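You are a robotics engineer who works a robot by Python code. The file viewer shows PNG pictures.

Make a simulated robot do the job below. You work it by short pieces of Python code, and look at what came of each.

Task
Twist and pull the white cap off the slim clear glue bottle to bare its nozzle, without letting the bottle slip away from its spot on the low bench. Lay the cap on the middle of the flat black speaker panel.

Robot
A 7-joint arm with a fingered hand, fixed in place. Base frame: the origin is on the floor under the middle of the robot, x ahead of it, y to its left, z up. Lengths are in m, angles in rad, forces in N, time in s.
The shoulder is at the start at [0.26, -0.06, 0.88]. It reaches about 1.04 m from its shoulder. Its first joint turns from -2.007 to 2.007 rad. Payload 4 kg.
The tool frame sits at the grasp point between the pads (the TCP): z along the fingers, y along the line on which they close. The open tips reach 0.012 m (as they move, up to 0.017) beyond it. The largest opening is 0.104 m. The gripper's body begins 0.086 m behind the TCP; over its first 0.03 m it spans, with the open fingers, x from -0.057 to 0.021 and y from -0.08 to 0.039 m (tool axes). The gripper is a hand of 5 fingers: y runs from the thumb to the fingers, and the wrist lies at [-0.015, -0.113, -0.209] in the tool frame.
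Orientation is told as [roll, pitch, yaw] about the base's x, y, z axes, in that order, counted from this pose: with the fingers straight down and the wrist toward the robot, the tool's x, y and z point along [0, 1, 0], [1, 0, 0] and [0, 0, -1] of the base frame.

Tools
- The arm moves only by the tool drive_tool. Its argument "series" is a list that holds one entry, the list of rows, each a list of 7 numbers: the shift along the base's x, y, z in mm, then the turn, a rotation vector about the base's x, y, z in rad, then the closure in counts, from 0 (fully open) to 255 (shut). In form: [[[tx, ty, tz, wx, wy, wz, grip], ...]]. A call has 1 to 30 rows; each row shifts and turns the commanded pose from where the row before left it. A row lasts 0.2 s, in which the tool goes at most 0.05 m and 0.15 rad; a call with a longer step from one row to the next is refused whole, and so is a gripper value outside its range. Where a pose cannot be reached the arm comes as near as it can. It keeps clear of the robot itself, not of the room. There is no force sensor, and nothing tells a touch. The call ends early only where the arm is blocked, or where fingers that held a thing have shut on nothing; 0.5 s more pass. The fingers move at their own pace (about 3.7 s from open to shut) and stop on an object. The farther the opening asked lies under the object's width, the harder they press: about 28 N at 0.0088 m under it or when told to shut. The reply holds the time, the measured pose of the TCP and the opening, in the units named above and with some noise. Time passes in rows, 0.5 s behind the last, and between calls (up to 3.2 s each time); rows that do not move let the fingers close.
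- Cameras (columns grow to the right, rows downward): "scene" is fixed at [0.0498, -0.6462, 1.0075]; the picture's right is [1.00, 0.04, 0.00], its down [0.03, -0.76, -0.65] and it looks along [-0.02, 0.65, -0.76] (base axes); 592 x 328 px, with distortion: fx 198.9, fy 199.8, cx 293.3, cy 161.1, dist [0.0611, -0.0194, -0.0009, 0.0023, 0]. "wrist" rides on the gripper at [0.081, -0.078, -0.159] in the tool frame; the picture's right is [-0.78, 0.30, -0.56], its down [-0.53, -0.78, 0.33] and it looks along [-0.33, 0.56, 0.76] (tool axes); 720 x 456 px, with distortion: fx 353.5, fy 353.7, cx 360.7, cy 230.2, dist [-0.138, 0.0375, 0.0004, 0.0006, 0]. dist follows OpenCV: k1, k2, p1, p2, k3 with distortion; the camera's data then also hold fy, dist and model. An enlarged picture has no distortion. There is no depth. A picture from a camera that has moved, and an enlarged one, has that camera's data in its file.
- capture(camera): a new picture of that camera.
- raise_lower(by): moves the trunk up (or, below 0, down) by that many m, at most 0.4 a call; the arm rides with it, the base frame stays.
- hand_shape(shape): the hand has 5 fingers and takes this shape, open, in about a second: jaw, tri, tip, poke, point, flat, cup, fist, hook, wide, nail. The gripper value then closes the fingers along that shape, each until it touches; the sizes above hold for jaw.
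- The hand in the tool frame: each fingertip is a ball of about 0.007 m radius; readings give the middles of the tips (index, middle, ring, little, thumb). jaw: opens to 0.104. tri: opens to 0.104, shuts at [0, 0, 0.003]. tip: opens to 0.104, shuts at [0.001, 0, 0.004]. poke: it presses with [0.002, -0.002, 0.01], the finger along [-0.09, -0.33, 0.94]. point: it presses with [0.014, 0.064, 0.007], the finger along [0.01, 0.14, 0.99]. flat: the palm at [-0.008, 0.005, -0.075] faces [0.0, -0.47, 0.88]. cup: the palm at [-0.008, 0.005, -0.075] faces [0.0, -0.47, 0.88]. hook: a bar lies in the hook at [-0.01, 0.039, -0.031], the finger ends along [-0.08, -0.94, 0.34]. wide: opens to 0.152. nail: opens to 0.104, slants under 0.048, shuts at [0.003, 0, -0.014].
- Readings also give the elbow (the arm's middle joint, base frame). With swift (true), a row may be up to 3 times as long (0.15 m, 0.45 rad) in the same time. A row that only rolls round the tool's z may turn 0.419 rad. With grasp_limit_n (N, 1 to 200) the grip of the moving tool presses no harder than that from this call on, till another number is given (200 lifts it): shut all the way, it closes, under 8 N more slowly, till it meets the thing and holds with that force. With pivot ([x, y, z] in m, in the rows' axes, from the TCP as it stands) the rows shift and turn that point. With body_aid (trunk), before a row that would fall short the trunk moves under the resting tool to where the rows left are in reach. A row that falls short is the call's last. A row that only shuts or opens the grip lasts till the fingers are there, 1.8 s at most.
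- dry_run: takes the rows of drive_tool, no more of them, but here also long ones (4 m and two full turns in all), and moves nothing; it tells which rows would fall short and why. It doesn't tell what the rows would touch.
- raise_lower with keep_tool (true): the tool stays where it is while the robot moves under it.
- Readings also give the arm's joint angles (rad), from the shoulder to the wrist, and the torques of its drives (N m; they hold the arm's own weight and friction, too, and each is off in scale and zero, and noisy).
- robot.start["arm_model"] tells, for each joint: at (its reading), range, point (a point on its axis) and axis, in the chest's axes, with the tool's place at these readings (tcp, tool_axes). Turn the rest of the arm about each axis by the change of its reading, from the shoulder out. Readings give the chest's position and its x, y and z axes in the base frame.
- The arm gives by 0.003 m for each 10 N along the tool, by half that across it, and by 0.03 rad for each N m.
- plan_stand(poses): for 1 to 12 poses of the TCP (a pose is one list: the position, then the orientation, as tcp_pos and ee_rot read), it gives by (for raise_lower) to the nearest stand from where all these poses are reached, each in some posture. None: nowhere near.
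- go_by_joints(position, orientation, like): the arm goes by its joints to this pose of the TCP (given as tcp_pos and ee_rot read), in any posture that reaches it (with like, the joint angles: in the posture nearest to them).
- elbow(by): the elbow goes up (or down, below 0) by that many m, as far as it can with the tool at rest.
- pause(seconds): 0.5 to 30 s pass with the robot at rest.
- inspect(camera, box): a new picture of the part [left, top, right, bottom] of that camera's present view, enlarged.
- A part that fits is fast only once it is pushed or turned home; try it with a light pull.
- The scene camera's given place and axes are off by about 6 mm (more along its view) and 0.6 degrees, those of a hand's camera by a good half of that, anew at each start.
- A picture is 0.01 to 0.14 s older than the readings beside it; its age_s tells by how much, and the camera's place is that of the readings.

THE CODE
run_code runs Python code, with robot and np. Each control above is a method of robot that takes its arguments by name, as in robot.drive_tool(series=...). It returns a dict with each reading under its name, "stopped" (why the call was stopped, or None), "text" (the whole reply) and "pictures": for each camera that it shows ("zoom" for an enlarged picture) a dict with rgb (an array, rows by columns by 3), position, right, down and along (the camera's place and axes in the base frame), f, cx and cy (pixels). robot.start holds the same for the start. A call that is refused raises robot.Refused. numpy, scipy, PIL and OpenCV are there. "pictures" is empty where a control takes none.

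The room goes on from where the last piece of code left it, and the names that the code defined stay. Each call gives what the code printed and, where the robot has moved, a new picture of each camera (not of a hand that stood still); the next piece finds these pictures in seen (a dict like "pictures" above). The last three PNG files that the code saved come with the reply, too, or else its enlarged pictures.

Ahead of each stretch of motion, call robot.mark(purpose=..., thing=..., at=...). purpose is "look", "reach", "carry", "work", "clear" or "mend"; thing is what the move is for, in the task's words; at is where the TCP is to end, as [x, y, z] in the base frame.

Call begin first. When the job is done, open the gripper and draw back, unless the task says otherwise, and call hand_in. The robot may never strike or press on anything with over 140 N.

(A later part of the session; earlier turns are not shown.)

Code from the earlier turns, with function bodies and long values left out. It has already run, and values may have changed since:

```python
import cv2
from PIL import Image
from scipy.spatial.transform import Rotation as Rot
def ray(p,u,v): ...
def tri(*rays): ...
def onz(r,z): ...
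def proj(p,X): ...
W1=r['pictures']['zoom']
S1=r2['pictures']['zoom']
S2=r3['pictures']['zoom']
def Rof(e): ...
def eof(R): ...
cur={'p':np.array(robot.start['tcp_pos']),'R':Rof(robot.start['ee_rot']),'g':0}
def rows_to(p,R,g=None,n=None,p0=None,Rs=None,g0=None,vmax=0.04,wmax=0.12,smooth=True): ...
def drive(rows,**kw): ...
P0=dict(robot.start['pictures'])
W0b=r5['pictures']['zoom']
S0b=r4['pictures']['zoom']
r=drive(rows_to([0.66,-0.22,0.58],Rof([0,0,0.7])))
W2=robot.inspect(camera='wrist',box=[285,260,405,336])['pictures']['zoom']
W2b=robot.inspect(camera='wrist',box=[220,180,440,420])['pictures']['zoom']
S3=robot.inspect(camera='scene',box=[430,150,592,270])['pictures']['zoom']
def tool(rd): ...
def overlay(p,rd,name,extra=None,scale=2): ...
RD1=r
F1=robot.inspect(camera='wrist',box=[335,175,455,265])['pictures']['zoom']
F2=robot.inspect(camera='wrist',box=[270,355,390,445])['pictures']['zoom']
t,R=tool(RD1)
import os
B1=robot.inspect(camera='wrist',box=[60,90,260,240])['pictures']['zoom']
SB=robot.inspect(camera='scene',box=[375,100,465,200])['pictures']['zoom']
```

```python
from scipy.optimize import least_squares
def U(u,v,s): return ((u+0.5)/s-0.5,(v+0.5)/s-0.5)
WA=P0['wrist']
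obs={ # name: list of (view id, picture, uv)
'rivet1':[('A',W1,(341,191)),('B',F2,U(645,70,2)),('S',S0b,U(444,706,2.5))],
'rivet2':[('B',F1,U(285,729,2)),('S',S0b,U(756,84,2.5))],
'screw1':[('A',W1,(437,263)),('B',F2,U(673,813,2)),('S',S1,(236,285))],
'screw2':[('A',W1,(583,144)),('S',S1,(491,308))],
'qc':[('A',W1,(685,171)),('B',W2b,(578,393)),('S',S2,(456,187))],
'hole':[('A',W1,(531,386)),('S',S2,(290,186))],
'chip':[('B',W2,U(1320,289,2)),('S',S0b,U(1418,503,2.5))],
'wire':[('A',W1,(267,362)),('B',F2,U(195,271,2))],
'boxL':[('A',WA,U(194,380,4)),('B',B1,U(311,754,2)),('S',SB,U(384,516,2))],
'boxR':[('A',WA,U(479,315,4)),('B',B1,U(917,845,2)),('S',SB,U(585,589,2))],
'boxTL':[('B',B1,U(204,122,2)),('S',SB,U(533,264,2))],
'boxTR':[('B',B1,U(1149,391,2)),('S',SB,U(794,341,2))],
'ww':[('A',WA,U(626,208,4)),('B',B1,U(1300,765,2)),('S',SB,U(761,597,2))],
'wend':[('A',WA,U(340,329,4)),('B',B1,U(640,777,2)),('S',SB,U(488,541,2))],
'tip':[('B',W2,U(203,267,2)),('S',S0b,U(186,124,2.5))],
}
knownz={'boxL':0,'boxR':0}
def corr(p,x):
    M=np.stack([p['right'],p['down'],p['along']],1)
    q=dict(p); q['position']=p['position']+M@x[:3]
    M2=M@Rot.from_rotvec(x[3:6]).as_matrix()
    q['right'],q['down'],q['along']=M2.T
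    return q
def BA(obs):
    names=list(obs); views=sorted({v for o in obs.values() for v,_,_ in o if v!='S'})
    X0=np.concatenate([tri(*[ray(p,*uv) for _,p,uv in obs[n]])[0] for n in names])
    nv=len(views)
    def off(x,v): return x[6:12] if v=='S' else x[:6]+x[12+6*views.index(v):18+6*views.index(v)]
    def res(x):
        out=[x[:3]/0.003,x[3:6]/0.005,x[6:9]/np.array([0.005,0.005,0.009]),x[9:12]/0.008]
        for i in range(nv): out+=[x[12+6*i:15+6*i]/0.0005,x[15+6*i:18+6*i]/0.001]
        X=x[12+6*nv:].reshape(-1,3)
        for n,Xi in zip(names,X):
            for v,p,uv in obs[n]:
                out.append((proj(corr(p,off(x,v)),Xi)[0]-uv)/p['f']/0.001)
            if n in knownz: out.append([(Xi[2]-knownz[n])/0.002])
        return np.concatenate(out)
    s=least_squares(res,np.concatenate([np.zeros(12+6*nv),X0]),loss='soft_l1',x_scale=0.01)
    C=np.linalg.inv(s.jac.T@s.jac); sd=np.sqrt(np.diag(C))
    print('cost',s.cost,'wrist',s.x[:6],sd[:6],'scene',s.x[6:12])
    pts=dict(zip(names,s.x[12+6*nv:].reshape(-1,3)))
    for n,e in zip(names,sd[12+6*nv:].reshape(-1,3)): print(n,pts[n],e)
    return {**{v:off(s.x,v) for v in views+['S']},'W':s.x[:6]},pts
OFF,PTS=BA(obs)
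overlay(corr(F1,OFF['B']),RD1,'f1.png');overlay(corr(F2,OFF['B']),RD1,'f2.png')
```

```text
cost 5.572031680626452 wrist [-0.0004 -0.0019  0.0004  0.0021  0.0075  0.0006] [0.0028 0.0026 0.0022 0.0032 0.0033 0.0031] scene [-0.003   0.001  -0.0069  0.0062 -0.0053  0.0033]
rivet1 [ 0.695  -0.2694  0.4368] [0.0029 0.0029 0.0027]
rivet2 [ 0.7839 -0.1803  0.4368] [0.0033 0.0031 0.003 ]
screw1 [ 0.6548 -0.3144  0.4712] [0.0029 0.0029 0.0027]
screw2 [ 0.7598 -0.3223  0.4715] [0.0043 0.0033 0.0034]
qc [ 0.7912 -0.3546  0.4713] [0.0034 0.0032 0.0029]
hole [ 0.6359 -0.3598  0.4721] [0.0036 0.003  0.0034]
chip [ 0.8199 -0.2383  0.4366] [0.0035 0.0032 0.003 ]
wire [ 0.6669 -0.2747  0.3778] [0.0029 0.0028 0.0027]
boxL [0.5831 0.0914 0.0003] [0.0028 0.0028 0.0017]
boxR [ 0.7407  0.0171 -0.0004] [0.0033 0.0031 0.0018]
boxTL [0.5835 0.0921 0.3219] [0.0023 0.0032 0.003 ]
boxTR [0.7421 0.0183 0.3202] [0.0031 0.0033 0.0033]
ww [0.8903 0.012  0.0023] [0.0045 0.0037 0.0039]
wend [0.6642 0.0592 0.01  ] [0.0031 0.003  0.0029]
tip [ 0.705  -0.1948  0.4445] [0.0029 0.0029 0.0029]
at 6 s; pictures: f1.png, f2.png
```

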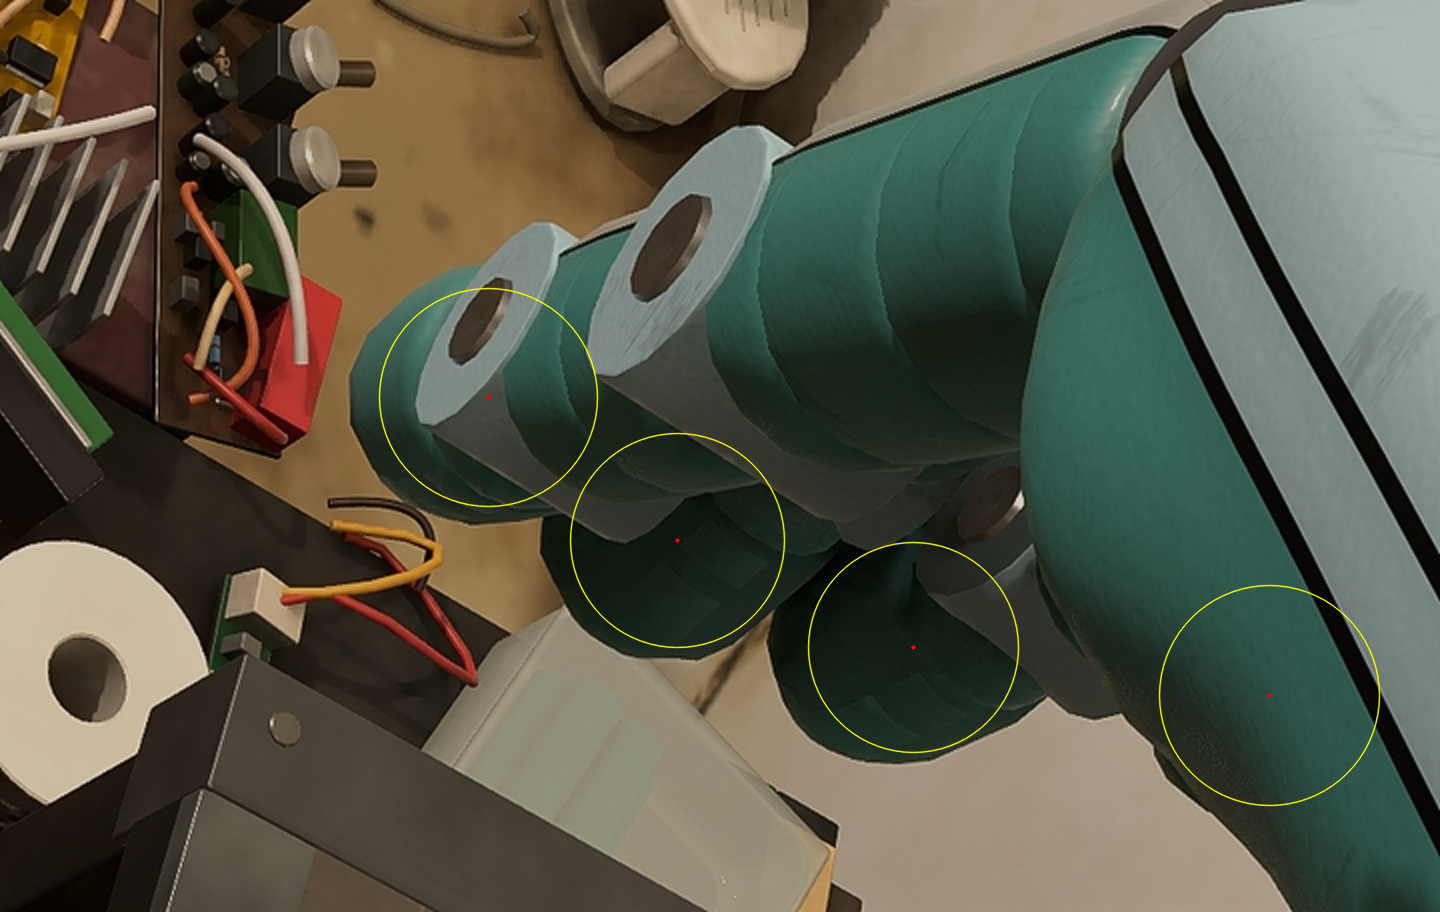

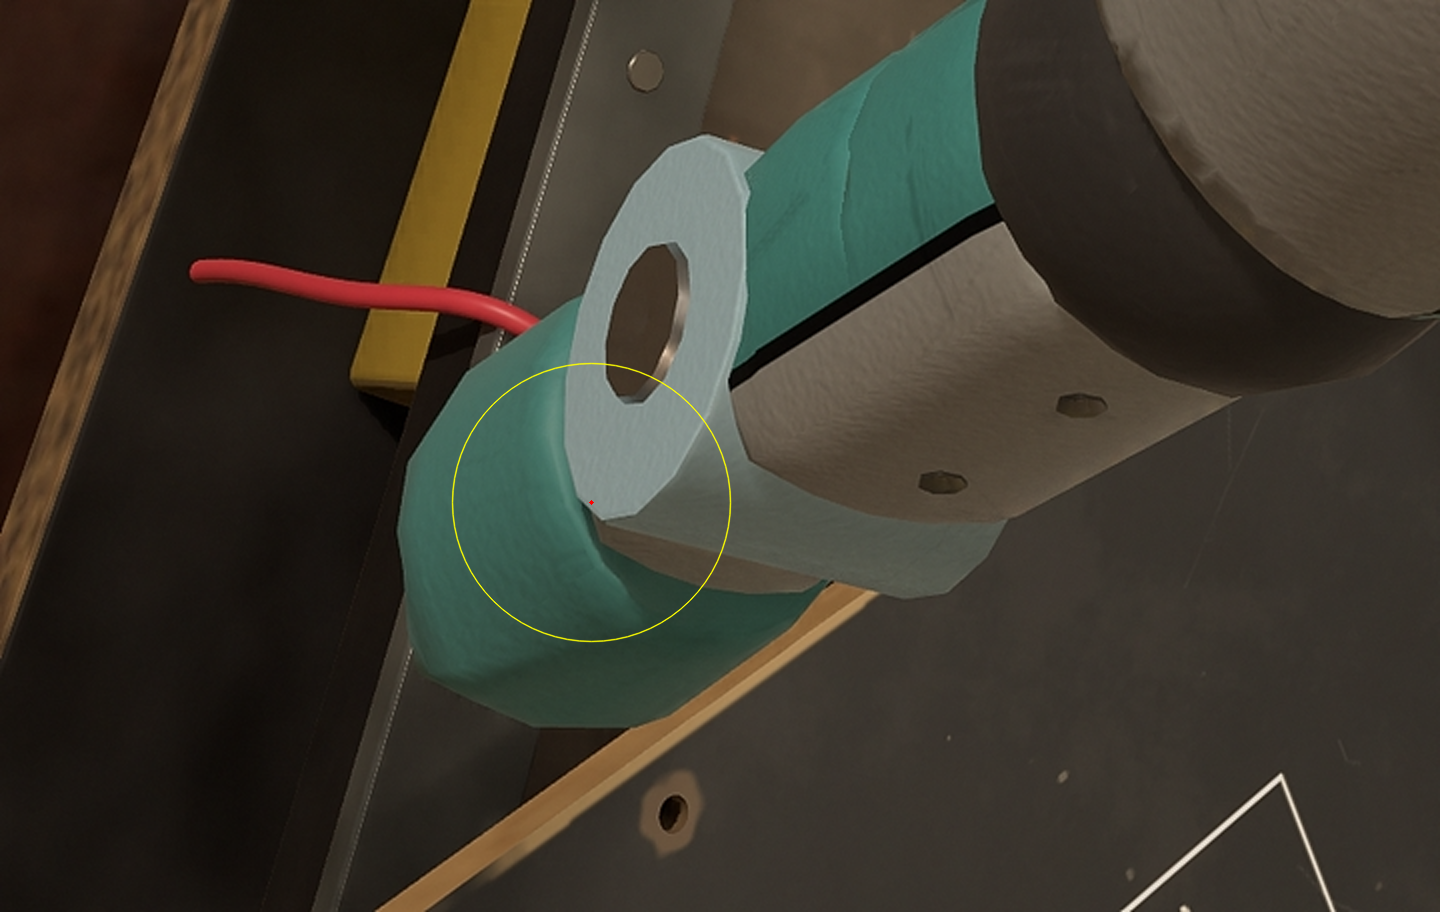

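```python
W2c=corr(W2,OFF['B']);S0c=corr(S0b,OFF['S']);W1c=corr(W1,OFF['A'])
zc=0.4452
for n,uv in [('tip',(203,267)),('capbase',(473,389)),('collar front',(487,402)),('collar rear',(565,431)),('shoulder',(708,505)),('body',(1120,700))]:
    print(n,onz(ray(W2c,*U(*uv,2)),zc))
for n,uv in [('tip',(186,124)),('capbase',(447,247)),('collar rear',(535,290)),('bottom',(1382,720))]:
    print('S',n,onz(ray(S0c,*U(*uv,2.5)),zc))
print('A bottom',onz(ray(W1c,130+1362/4,303/4),zc))
for uv in [(688,2),(428,908)]: print('edge',onz(ray(W2c,*U(*uv,2)),0.4368))
S3c=corr(S3,OFF['S']);W0c=corr(W0b,OFF['A'])
cs=[onz(ray(S3c,*uv),0.4714) for uv in [(160,119),(452,139),(574,283),(223,256)]]
cw=[onz(ray(W0c,*uv),0.4714) for uv in [(151,248),(387,44),(545,172),(378,424)]]
print(np.array(cs),np.array(cw),np.mean(cs,0))
robot.mark(purpose='reach',thing='white cap of the glue bottle',at=[0.712,-0.201,0.446])
r=robot.hand_shape(shape='tri');print(r['text'])
```

```text
tip [ 0.7046 -0.1949  0.4452]
capbase [ 0.7229 -0.2124  0.4452]
collar front [ 0.7236 -0.2139  0.4452]
collar rear [ 0.7293 -0.2187  0.4452]
shoulder [ 0.7393 -0.2293  0.4452]
body [ 0.7706 -0.2606  0.4452]
S tip [ 0.704  -0.1953  0.4452]
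S capbase [ 0.7233 -0.2124  0.4452]
S collar rear [ 0.7295 -0.2182  0.4452]
S bottom [ 0.7846 -0.2732  0.4452]
A bottom [ 0.7847 -0.2736  0.4452]
edge [ 0.7641 -0.1894  0.4368]
edge [ 0.7056 -0.2482  0.4368]
[[ 0.5033 -0.3027  0.4714]
 [ 0.8032 -0.3176  0.4714]
 [ 0.7972 -0.4649  0.4714]
 [ 0.4947 -0.4516  0.4714]] [[ 0.5023 -0.3024  0.4714]
 [ 0.8042 -0.3179  0.4714]
 [ 0.822  -0.4629  0.4714]
 [ 0.4976 -0.4526  0.4714]] [ 0.6496 -0.3842  0.4714]
clock: 6.5
tcp_pos: [0.659, -0.2191, 0.5797]
ee_rot: [-0.003, -0.001, 0.699]
grip_width: 0.1022
shape: tri
fingertips: [[0.0087, 0.0581, 0.0032], [-0.0084, 0.0596, 0.0041], [-0.0241, -0.0067, -0.0527], [-0.0375, -0.0092, -0.0546], [0.0004, -0.0593, 0.0014]]
joint angles: [0.522, 0.766, -0.148, 2.274, -1.463, -0.73, 0.185]
joint torques: [2.04, -22.4, -3.05, -2.91, -0.08, -0.86, 0.05]
elbow: [0.5381, -0.2257, 1.1565]
trunk travel left (down, up): [-0.415, 0.495]
chest position: [0.2606, -0.0014, 0.8789]
chest axes: [[1.0, 0.0, -0.0011], [0.0, 1.0, 0.0007], [0.0011, -0.0007, 1.0]]
at 7 s; pictures: scene, wrist
```

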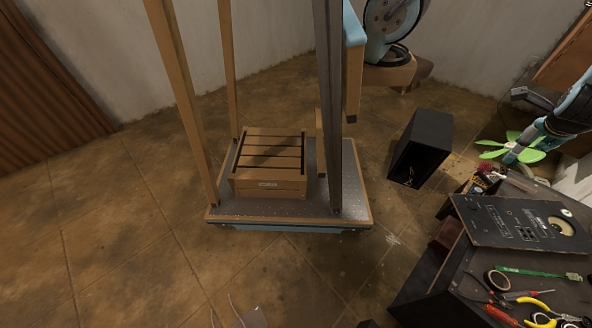

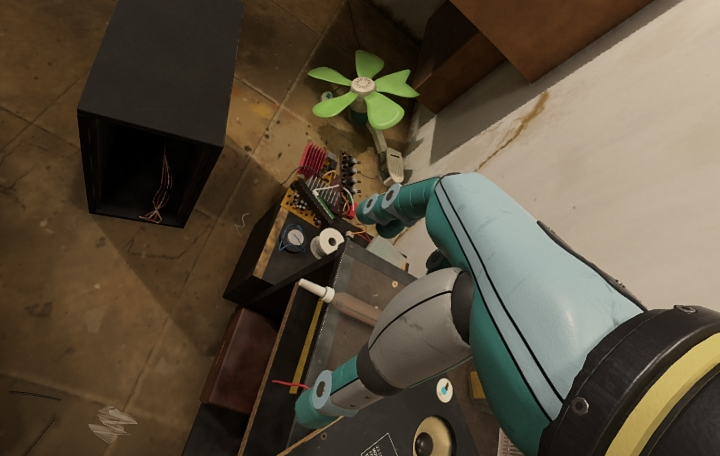

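```python
TIP=np.array([0.7044,-0.1950,0.4452]); yaw=0.798
a=np.array([-np.sin(yaw),np.cos(yaw),0]); b=np.array([np.cos(yaw),np.sin(yaw),0]); zz=np.array([0,0,1.])
def Rl(phi): return Rot.from_rotvec(a*phi).as_matrix()@Rof([0,0,yaw])
phi0=np.radians(-28)
G=TIP-a*0.0112
Rg=Rl(phi0); Pg=G-Rg[:,2]*0.0015
H=Pg-Rg[:,2]*0.028
r1=rows_to(H,Rg,g=170,n=9)
r2=rows_to(Pg,Rg,p0=H,Rs=Rg,g0=170,n=3)
r3=rows_to(Pg,Rl(np.radians(50)),p0=Pg,Rs=Rg,g0=170,n=12,smooth=False)
d=robot.dry_run(series=[r1+r2+r3]);print(d['text'])
if 'every row is in reach' in d['text']:
    r=drive(r1);RD2=r
    C1=robot.inspect(camera='wrist',box=[255,235,415,365])['pictures']['zoom']
    SC=robot.inspect(camera='scene',box=[476,152,536,196])['pictures']['zoom']
    ax=np.array([TIP-a*s for s in (0,0.0112,0.0255,0.049,0.112)])
    overlay(corr(C1,OFF['W']),r,'f1.png',ax);overlay(corr(SC,OFF['S']),r,'f2.png',ax)
```

```text
every row is in reach
fingertips at the last pose, as now bent (base frame): [[0.729, -0.17, 0.401], [0.742, -0.183, 0.4], [0.754, -0.193, 0.487], [0.762, -0.2, 0.49], [0.683, -0.229, 0.492]]
clock: 9.1
tcp_pos: [0.7017, -0.2111, 0.4722]
ee_rot: [-0.001, -0.489, 0.794]
grip_width: 0.0617
shape: tri
fingertips: [[0.0078, 0.0227, 0.0045], [-0.0088, 0.0231, 0.0027], [-0.0256, -0.0069, -0.0562], [-0.0353, -0.008, -0.063], [-0.0001, -0.0453, 0.0043]]
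joint angles: [0.742, 1.234, -0.028, 1.958, -1.525, -1.164, -0.056]
joint torques: [2.54, -26.41, -1.29, -1.4, -0.24, -1.34, 0.09]
elbow: [0.5642, -0.3372, 0.9817]
joints allow a turn about the tool's z of: [6.283, -4.189]
trunk travel left (down, up): [-0.415, 0.495]
chest position: [0.2606, -0.0016, 0.8789]
chest axes: [[1.0, 0.0, -0.0011], [0.0, 1.0, 0.0009], [0.0011, -0.0009, 1.0]]
cmd [ 0.7027 -0.2127  0.4712] [-0.     -0.4887  0.798 ]
at 9 s; pictures: scene, wrist, f1.png, f2.png
```

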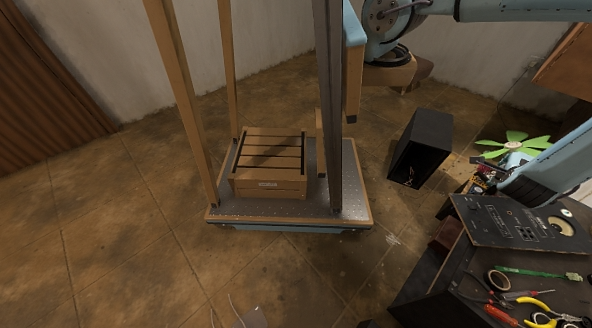

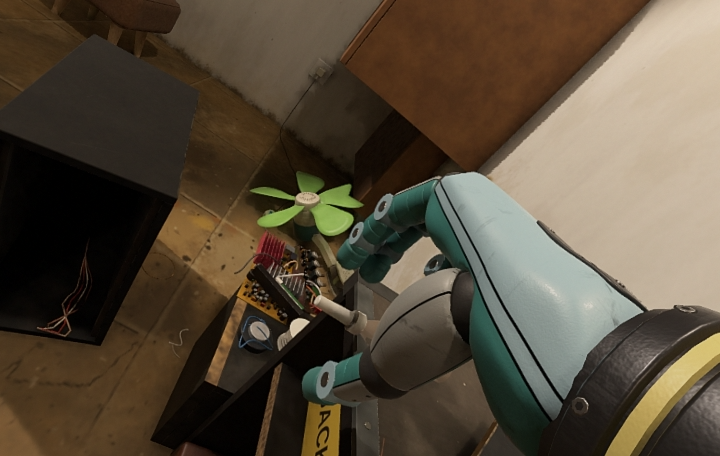

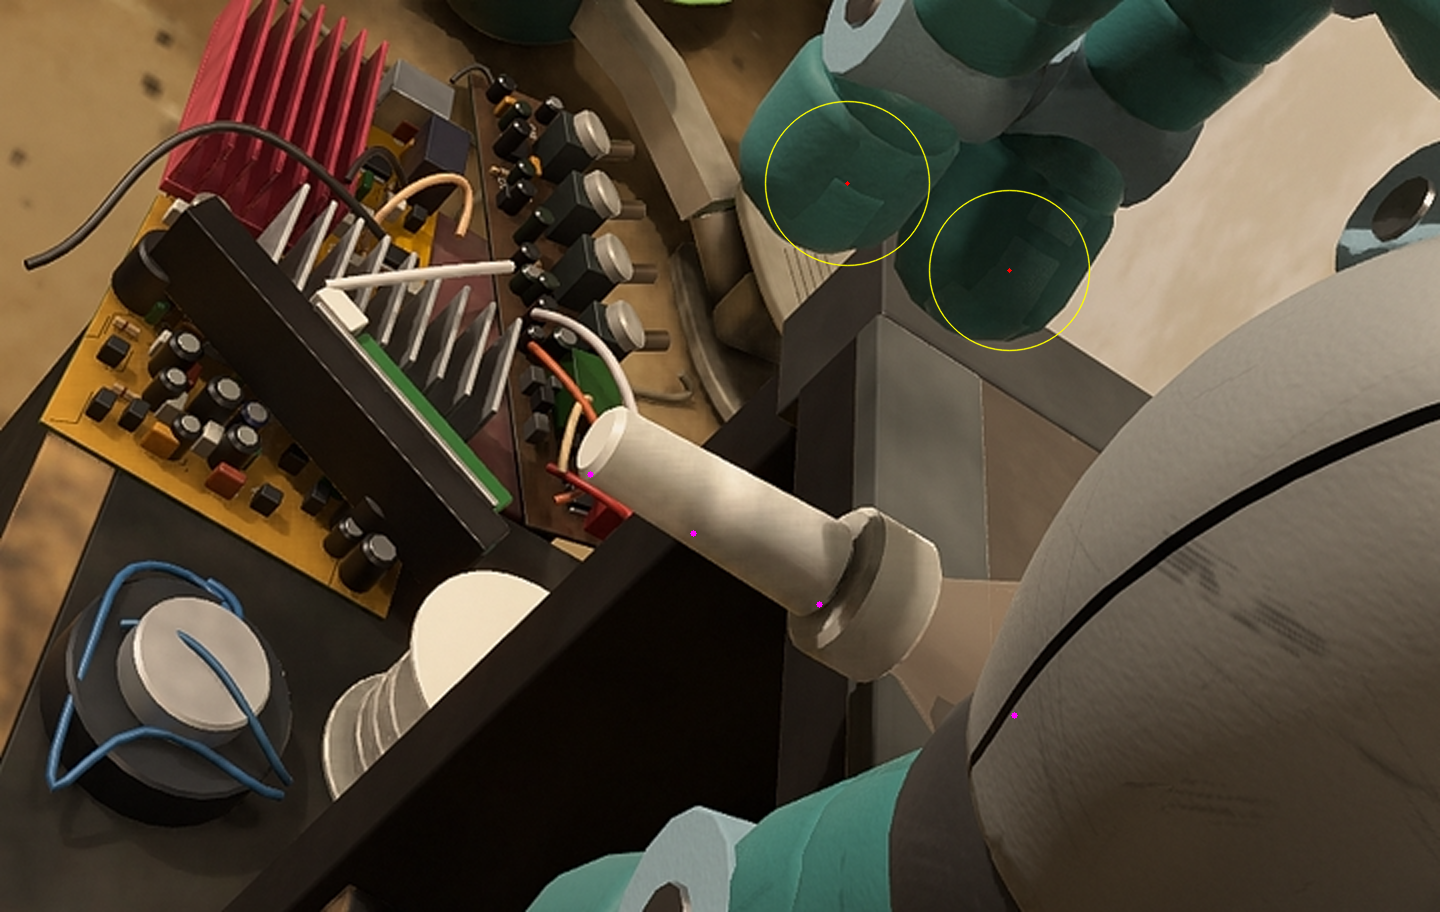

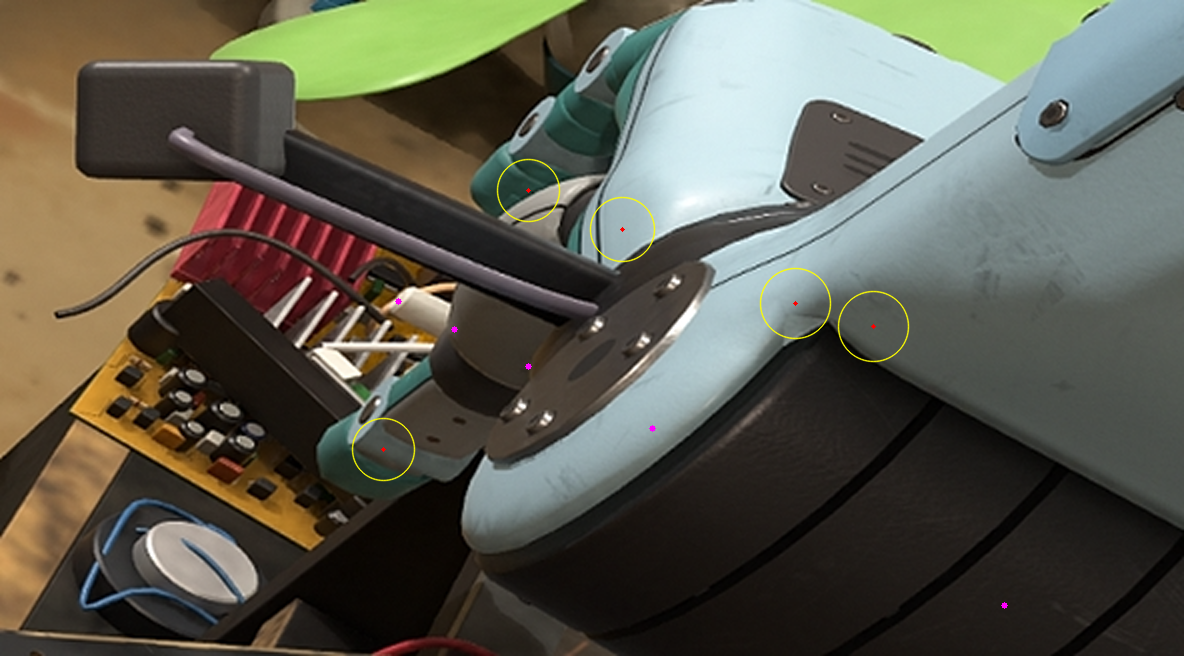

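```python
q=robot.inspect(camera='wrist',box=[255,235,415,365]);C1=q['pictures']['zoom'];print(q['text'])
C2=robot.inspect(camera='wrist',box=[10,230,230,380])['pictures']['zoom']
t,R=tool(RD2)
print(R.T@(C1['position']-t),R.T@C1['right'],R.T@C1['down'],R.T@C1['along'])
print(cur['R'].T@(C1['position']-cur['p']),cur['R'].T@C1['right'],cur['R'].T@C1['down'],cur['R'].T@C1['along'])
t,R=tool(robot.start);print(R.T@(WA['position']-t),R.T@WA['right'],R.T@WA['down'],R.T@WA['along'])
print(C1['position'],C2['position'],RD2['pictures']['wrist']['position'])
def sv(p,n,s=2,g=0.7):
    h,w=p['rgb'].shape[:2]
    Image.fromarray(p['rgb']).resize((int(w*s),int(h*s)),Image.LANCZOS).point(lambda v:int(255*(v/255)**g)).save(n)
sv(C1,'a.png');sv(C2,'b.png')
```

```text
3.40 times; it has an f, cx and cy of its own
[ 0.082  -0.0778 -0.1586] [-0.7745  0.2985 -0.5577] [-0.5379 -0.7747  0.3324] [-0.3328  0.5574  0.7606]
[ 0.0846 -0.0767 -0.159 ] [-0.774   0.2956 -0.56  ] [-0.5361 -0.7765  0.3311] [-0.337   0.5565  0.7594]
[ 0.082  -0.0786 -0.1595] [-0.7761  0.2964 -0.5568] [-0.535  -0.7769  0.332 ] [-0.3342  0.5555  0.7614]
Traceback (most recent call last):
  File "code13", line 8, in <module>
    print(C1['position'],C2['position'],RD2['pictures']['wrist']['position'])
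                                        ~~~~~~~~~~~~~~~^^^^^^^^^
KeyError: 'wrist'
at 10 s; pictures: 028_zoom.png, 029_zoom.png
```

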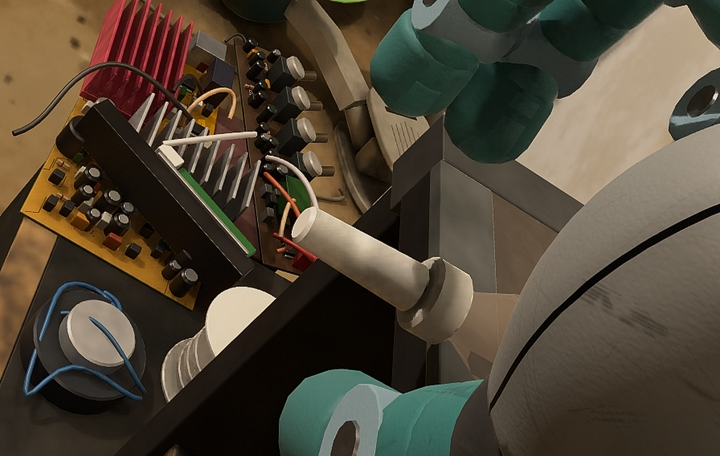

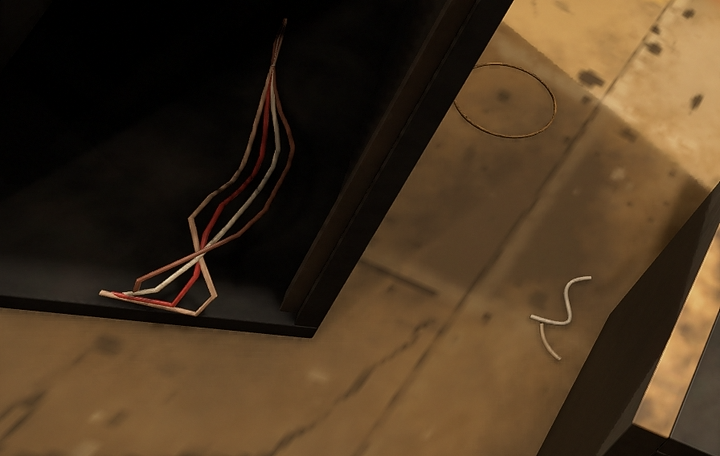

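```python
for i in range(3):
    q=robot.capture(camera='wrist');p=q['pictures']['wrist'];print(q['text'],list(q.keys()),p['position'],p['along'])
print(seen['wrist']['position'],C1['position'])
WC=p
obs['tip'].append(('C',C1,U(606,446,2)))
obs['boxR'].append(('C',C2,(313,338)))
obs['ww'].append(('C',C2,(591,278)))
obs['wend'].append(('C',C2,(99.5,293)))
obs['stripcorner']=[('C',C1,U(884,322,2)),('B',F1,U(203,789,2)),('S',S0b,U(660,101,2.5))]
obs['sidecorner']=[('C',C1,U(887,240,2)),('B',F1,U(243,656,2)),('S',S0b,U(698,26,2.5))][1:]
OFF,PTS=BA(obs)
print({k:v for k,v in OFF.items()})
T2=PTS['tip']
ax=np.array([T2-a*s for s in (0,0.0112,0.0255,0.049,0.112)])
overlay(corr(C1,OFF['C']),RD2,'f1.png',np.vstack([ax,PTS['stripcorner']]));overlay(corr(SC,OFF['S']),RD2,'f2.png',ax);overlay(corr(F1,OFF['B']),RD1,'f3.png')
```

```text
taken ['stopped', 'text', 'taken', 'pictures'] [ 0.5428 -0.2556  0.5756] [ 0.8332  0.3718 -0.4093]
taken ['stopped', 'text', 'taken', 'pictures'] [ 0.5428 -0.2556  0.5756] [ 0.8332  0.3718 -0.4093]
taken ['stopped', 'text', 'taken', 'pictures'] [ 0.5428 -0.2556  0.5756] [ 0.8332  0.3718 -0.4093]
[ 0.5429 -0.2557  0.5755] [ 0.5428 -0.2556  0.5756]
cost 11.177405865637274 wrist [ 0.0024 -0.0017 -0.0034  0.003   0.0103  0.0021] [0.0032 0.0022 0.002  0.0033 0.0023 0.0028] scene [-0.0053 -0.0019 -0.0107  0.0044 -0.0024  0.0032]
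rivet1 [ 0.696  -0.2711  0.4413] [0.0029 0.003  0.0022]
rivet2 [ 0.7854 -0.182   0.4414] [0.0032 0.003  0.0025]
screw1 [ 0.6555 -0.3161  0.4757] [0.0029 0.0031 0.0022]
screw2 [ 0.7604 -0.3243  0.4765] [0.0042 0.0034 0.0029]
qc [ 0.792  -0.3566  0.4762] [0.0033 0.0034 0.0023]
hole [ 0.6361 -0.3617  0.477 ] [0.0035 0.0032 0.0029]
chip [ 0.8211 -0.2401  0.4415] [0.0034 0.0032 0.0024]
wire [ 0.6681 -0.2763  0.3819] [0.003  0.003  0.0022]
boxL [0.5866 0.0918 0.0006] [0.0028 0.0026 0.0018]
boxR [ 0.7457  0.0169 -0.0005] [0.0033 0.0029 0.0018]
boxTL [0.5856 0.092  0.3248] [0.0024 0.0029 0.0028]
boxTR [0.745 0.018 0.323] [0.0031 0.003  0.0031]
ww [0.8959 0.0117 0.0026] [0.0045 0.0036 0.0039]
wend [0.668  0.0593 0.0108] [0.003  0.0028 0.0027]
tip [ 0.7055 -0.1963  0.45  ] [0.0028 0.0029 0.0019]
stripcorner [ 0.7725 -0.1846  0.4406] [0.0029 0.0029 0.0021]
sidecorner [ 0.7846 -0.1728  0.4409] [0.0032 0.003  0.0025]
{'A': array([ 0.0022, -0.0017, -0.0034,  0.0028,  0.0103,  0.0019]), 'B': array([ 0.0025, -0.002 , -0.0032,  0.0032,  0.0114,  0.0018]), 'C': array([ 0.0026, -0.0016, -0.0037,  0.0032,  0.0097,  0.0029]), 'S': array([-0.0053, -0.0019, -0.0107,  0.0044, -0.0024,  0.0032]), 'W': array([ 0.0024, -0.0017, -0.0034,  0.003 ,  0.0103,  0.0021])}
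at 10 s; pictures: f1.png, f2.png, f3.png
```

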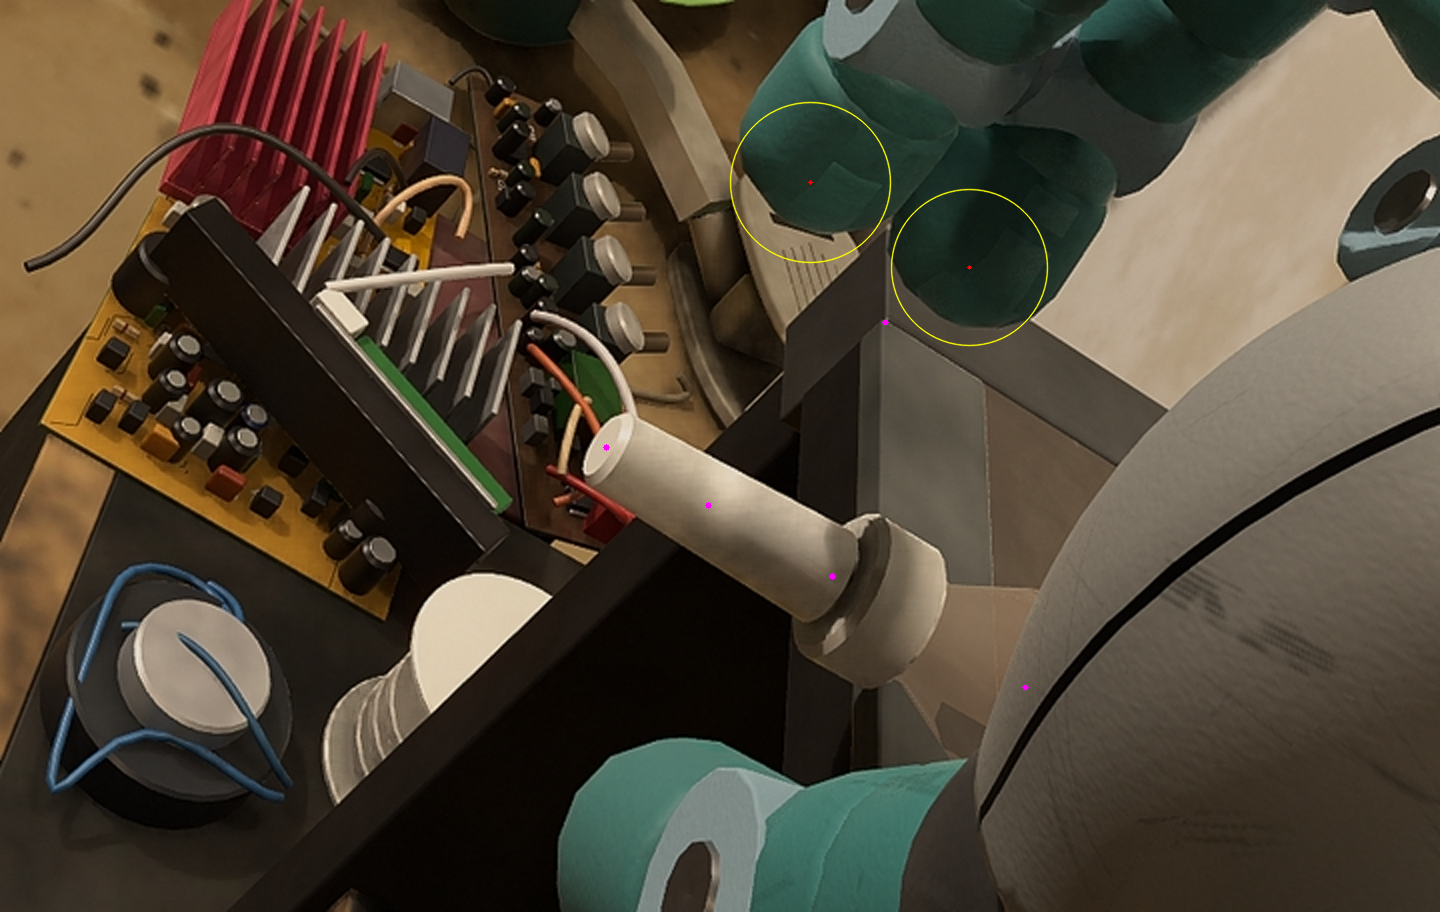

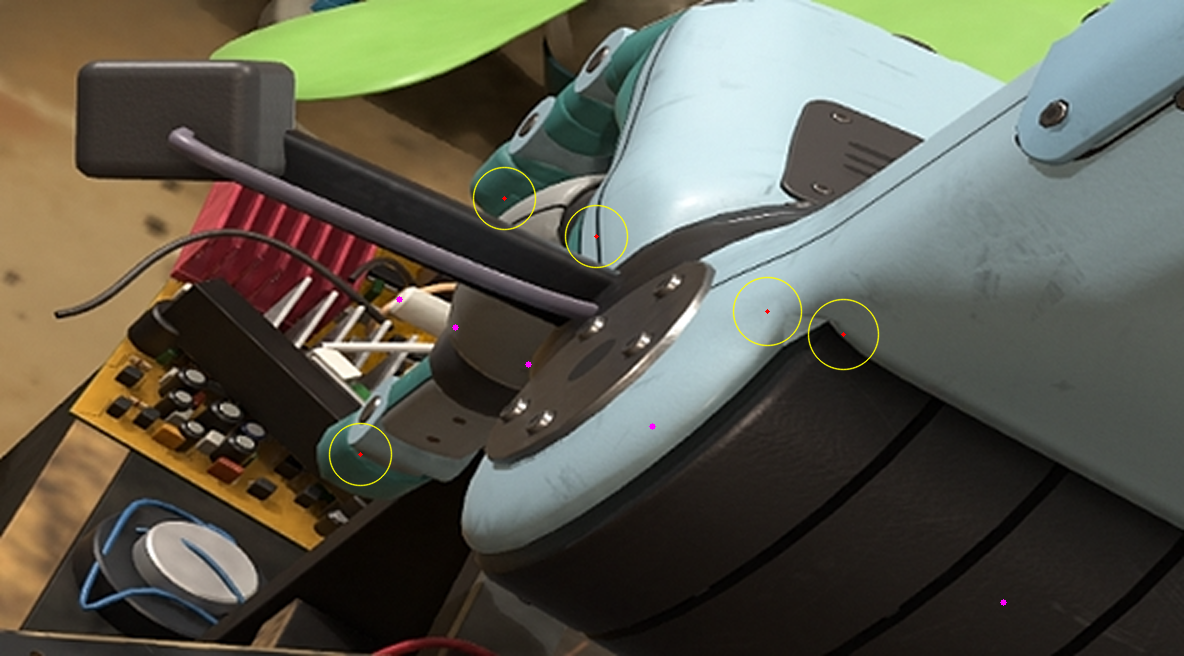

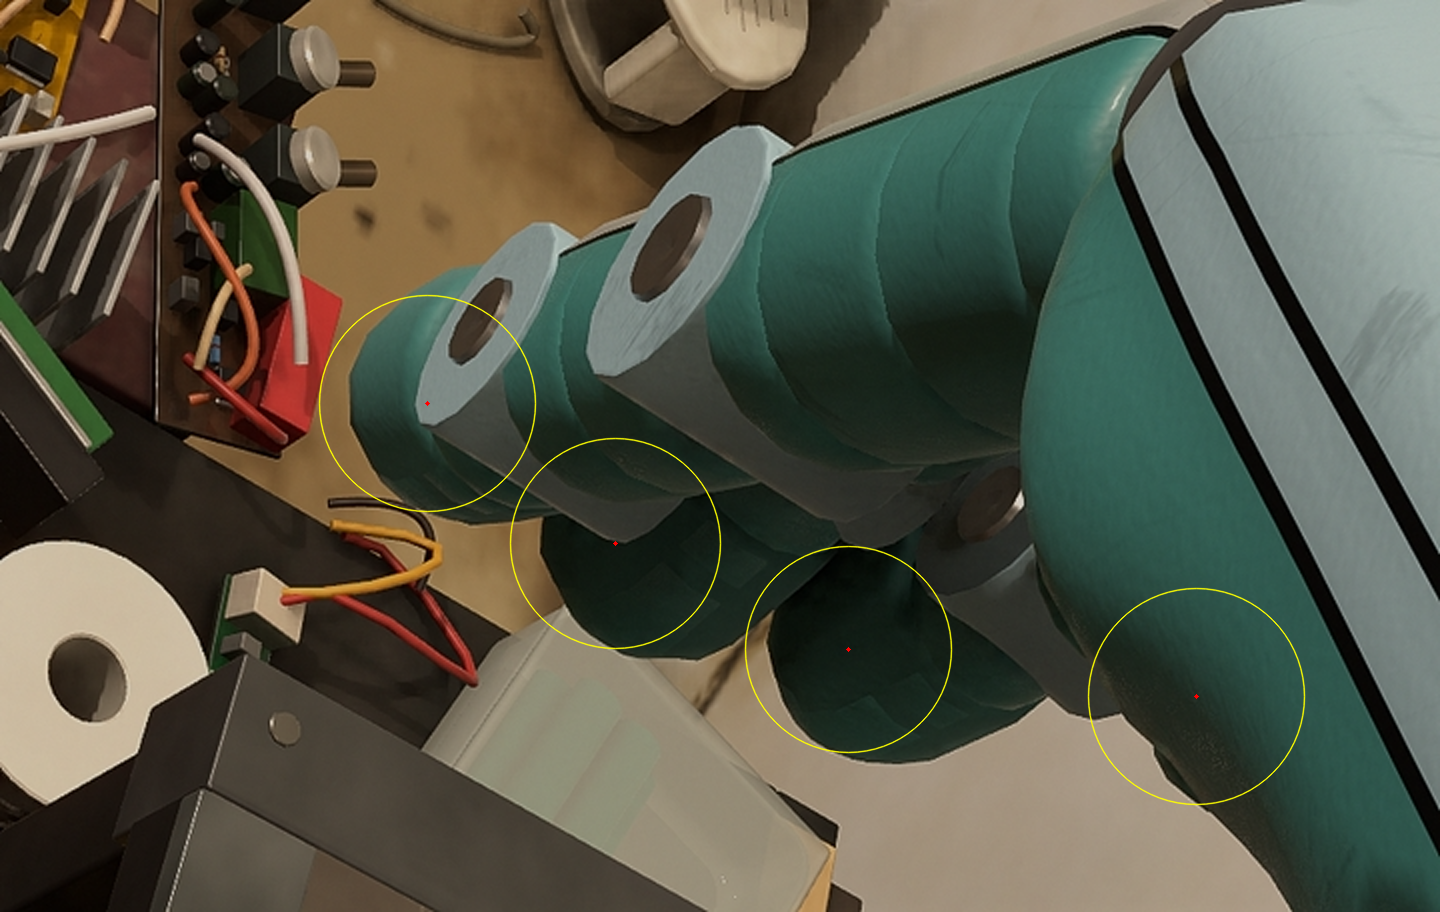

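```python
CP=np.array([0.0816,-0.0785,-0.1592]); CM=np.array([[-0.7757,0.2964,-0.5572],[-0.5356,-0.7762,0.3326],[-0.3339,0.5563,0.7609]]).T
def camtool(p):
    M=np.stack([p['right'],p['down'],p['along']],1); R=M@CM.T
    u,_,vt=np.linalg.svd(R);R=u@vt
    return p['position']-R@CP,R
tB,RB=camtool(F1)
fix=[('B',F1,U(*uv,2),tB+RB@np.array(RD1['fingertips'][i]),0.004) for i,uv in enumerate([(474,403),(662,542),(892,646)])]
fix.append(('B',F2,U(595,530,2),tB+RB@np.array(RD1['fingertips'][4]),0.008))
def BA(obs,fix,sp=0.0008,sr=0.002,show=None):
    names=list(obs); views=sorted({v for o in obs.values() for v,_,_ in o if v!='S'})
    X0=np.concatenate([tri(*[ray(p,*uv) for _,p,uv in obs[n]])[0] for n in names])
    nv=len(views)
    def off(x,v): return x[6:12] if v=='S' else x[:6]+x[12+6*views.index(v):18+6*views.index(v)]
    def res(x):
        out=[x[:3]/0.003,x[3:6]/0.005,x[6:9]/np.array([0.005,0.005,0.009]),x[9:12]/0.008]
        for i in range(nv): out+=[x[12+6*i:15+6*i]/sp,x[15+6*i:18+6*i]/sr]
        X=x[12+6*nv:].reshape(-1,3)
        for n,Xi in zip(names,X):
            for v,p,uv in obs[n]:
                out.append((proj(corr(p,off(x,v)),Xi)[0]-uv)/p['f']/0.001)
            if n in knownz: out.append([(Xi[2]-knownz[n])/0.002])
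        for v,p,uv,Xf,s in fix: out.append((proj(corr(p,x[:6]),Xf)[0]-uv)/p['f']/s)
        return np.concatenate(out)
    s=least_squares(res,np.concatenate([np.zeros(12+6*nv),X0]),x_scale=0.01)
    C=np.linalg.inv(s.jac.T@s.jac); sd=np.sqrt(np.diag(C))
    print('cost',s.cost,'wrist',s.x[:6],sd[:6],'scene',s.x[6:12]);print(s.x[12:12+6*nv].reshape(-1,6))
    pts=dict(zip(names,s.x[12+6*nv:].reshape(-1,3)))
    for n,e in zip(names,sd[12+6*nv:].reshape(-1,3)):
        if show is None or n in show: print(n,pts[n],e)
    return {**{v:off(s.x,v) for v in views+['S']},'W':s.x[:6]},pts
OFF,PTS=BA(obs,fix,show=['tip','rivet1','chip','hole','qc','stripcorner'])
tC,RC=camtool(C1);print(tC,eof(RC),cur['p'])
# cap tip in the tool frame, via view C
pc=corr(C1,OFF['C']);pw=corr(C1,OFF['W'])
Mc=np.stack([pc['right'],pc['down'],pc['along']],1);Mw=np.stack([pw['right'],pw['down'],pw['along']],1)
Xw=pw['position']+Mw@Mc.T@(PTS['tip']-pc['position'])
print(Xw,RC.T@(Xw-tC))
```

```text
cost 12.212467405532783 wrist [ 0.0004 -0.0007 -0.0015  0.0033  0.0079  0.0035] [0.0007 0.0008 0.0014 0.0026 0.0023 0.0024] scene [-0.0041  0.     -0.0077  0.0066 -0.0036  0.0038]
[[-0.0003 -0.0002  0.0001 -0.0005  0.0007 -0.0006]
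 [ 0.0001 -0.0005  0.0002  0.0009  0.0014 -0.0009]
 [ 0.0003  0.0004 -0.0006  0.0005 -0.001   0.0017]]
rivet1 [ 0.6948 -0.2701  0.4389] [0.0015 0.0009 0.0015]
qc [ 0.7907 -0.3553  0.4734] [0.0018 0.0011 0.0015]
hole [ 0.6351 -0.3605  0.4744] [0.0026 0.0011 0.0024]
chip [ 0.8196 -0.2391  0.439 ] [0.002  0.0011 0.0018]
tip [ 0.7043 -0.1955  0.4479] [0.0015 0.0009 0.0013]
stripcorner [ 0.7712 -0.1838  0.4382] [0.0017 0.001  0.0013]
[ 0.7021 -0.21    0.4722] [-0.003  -0.4892  0.7971] [ 0.7027 -0.2127  0.4712]
[ 0.7047 -0.1951  0.4478] [ 0.0086 -0.0005  0.0273]
at 10 s; pictures: none, as the robot has not moved
```

```python
Pg=cur['p']+cur['R']@np.array([-0.0019,-0.0005,0.0253])
r=drive(rows_to(Pg,cur['R'],g=205,n=5));RD3=r
D1=robot.inspect(camera='wrist',box=[270,260,390,350])['pictures']['zoom']
SD=robot.inspect(camera='scene',box=[476,152,536,196])['pictures']['zoom']
TIP=PTS['tip'].copy();ax=np.array([TIP-a*s for s in (0,0.0105,0.0255,0.049,0.112)])
overlay(corr(D1,OFF['W']),r,'f1.png',ax);overlay(corr(SD,OFF['S']),r,'f2.png',ax)
```

```text
clock: 11.4
tcp_pos: [0.71, -0.2033, 0.4509]
ee_rot: [-0.002, -0.489, 0.794]
grip_width: 0.0207
shape: tri
fingertips: [[0.0082, 0.0152, 0.0045], [-0.0088, 0.0161, 0.0029], [-0.0256, -0.0069, -0.0562], [-0.0367, -0.008, -0.0619], [0.0008, -0.0148, 0.002]]
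joint angles: [0.73, 1.286, -0.016, 1.911, -1.503, -1.154, -0.065]
joint torques: [1.68, -26.03, -1.29, -1.17, -0.21, -1.18, 0.06]
elbow: [0.5713, -0.3376, 0.9594]
joints allow a turn about the tool's z of: [6.283, -4.189]
trunk travel left (down, up): [-0.415, 0.495]
chest position: [0.2606, -0.0016, 0.8789]
chest axes: [[1.0, 0.0, -0.0011], [0.0, 1.0, 0.0009], [0.0011, -0.0009, 1.0]]
cmd [ 0.7121 -0.2059  0.4487] [-0.     -0.4887  0.798 ]
at 11 s; pictures: scene, wrist, f1.png, f2.png
```

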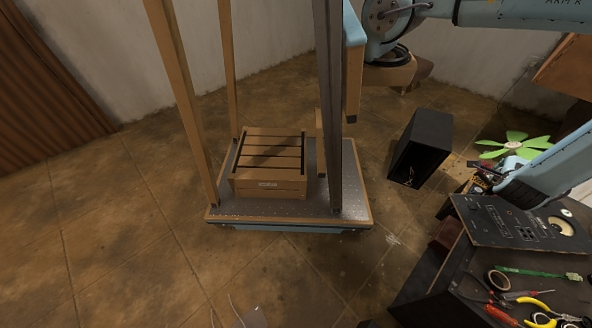

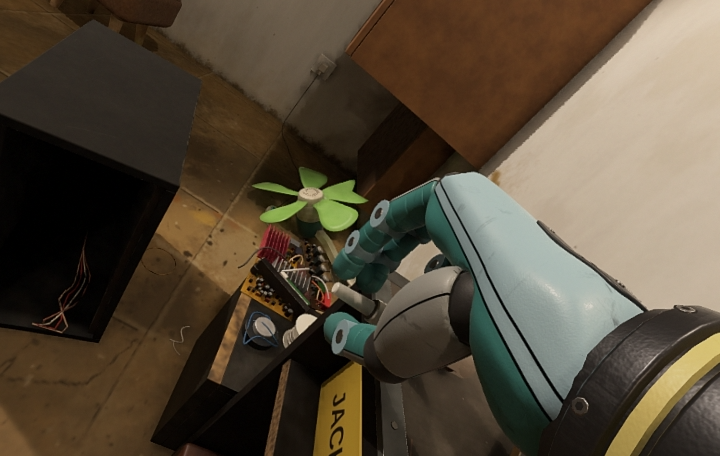

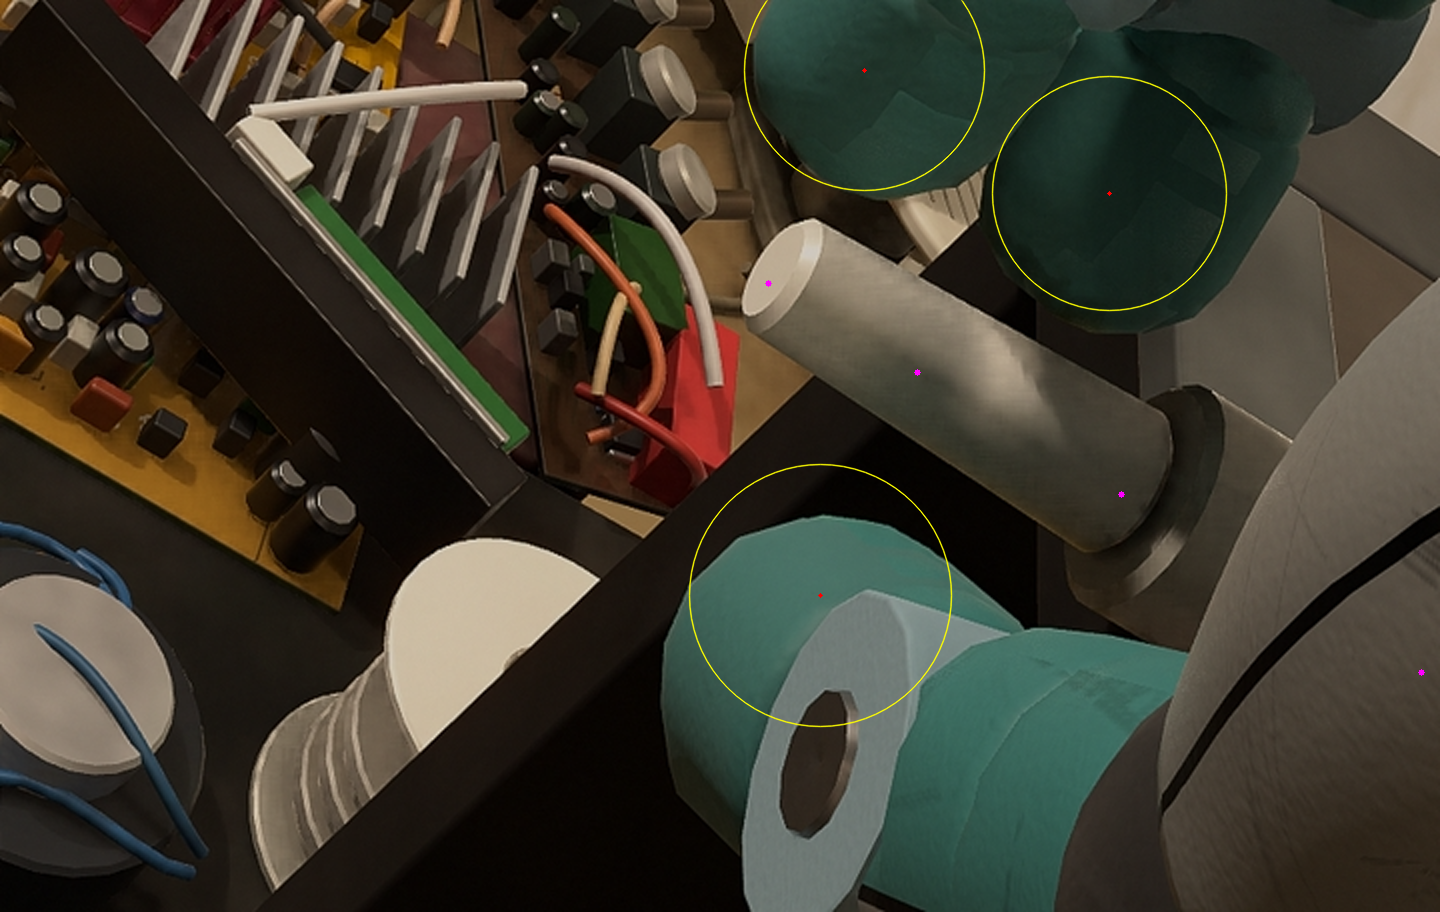

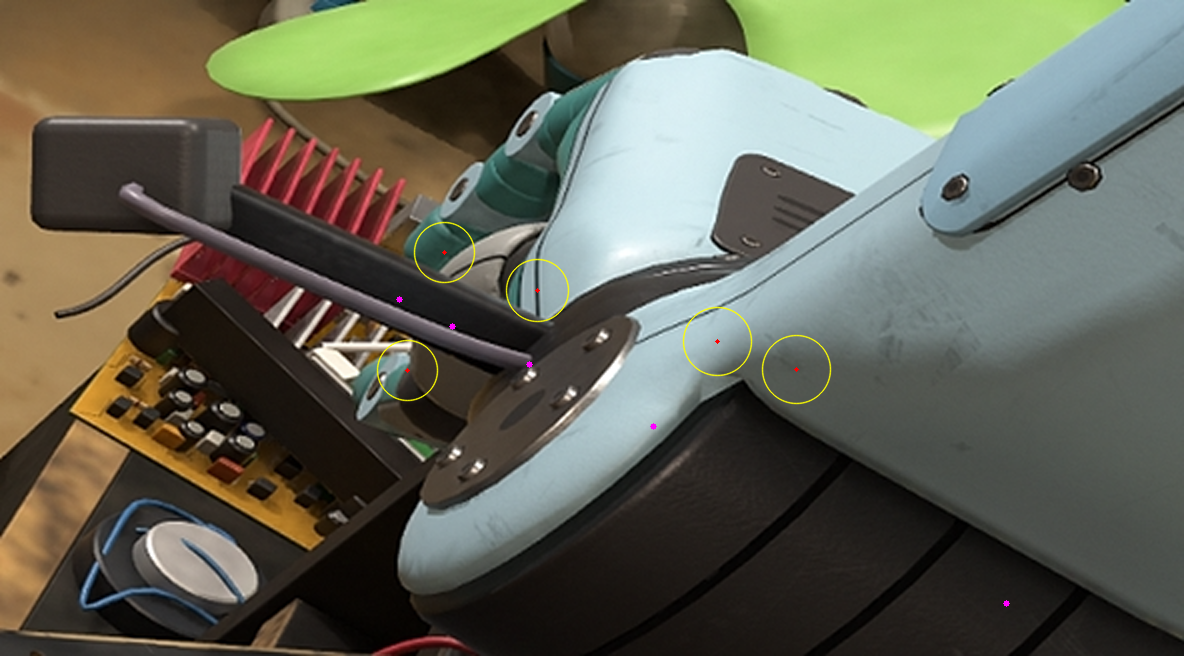

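```python
D1=robot.inspect(camera='wrist',box=[290,250,410,345])['pictures']['zoom']
tD,RD=camtool(D1);print(tD,eof(RD),RD.T@(TIP-tD))
def overlay2(p,fts,name,extra=None):
    t,R=camtool(p)
    overlay(corr(p,OFF['W']),{'tcp_pos':t,'ee_rot':eof(R),'fingertips':fts},name,extra)
overlay2(D1,RD3['fingertips'],'f1.png',ax)
```

```text
[ 0.7115 -0.2047  0.4504] [-0.001  -0.4892  0.796 ] [0.0115 0.0001 0.0029]
at 11 s; pictures: f1.png
```

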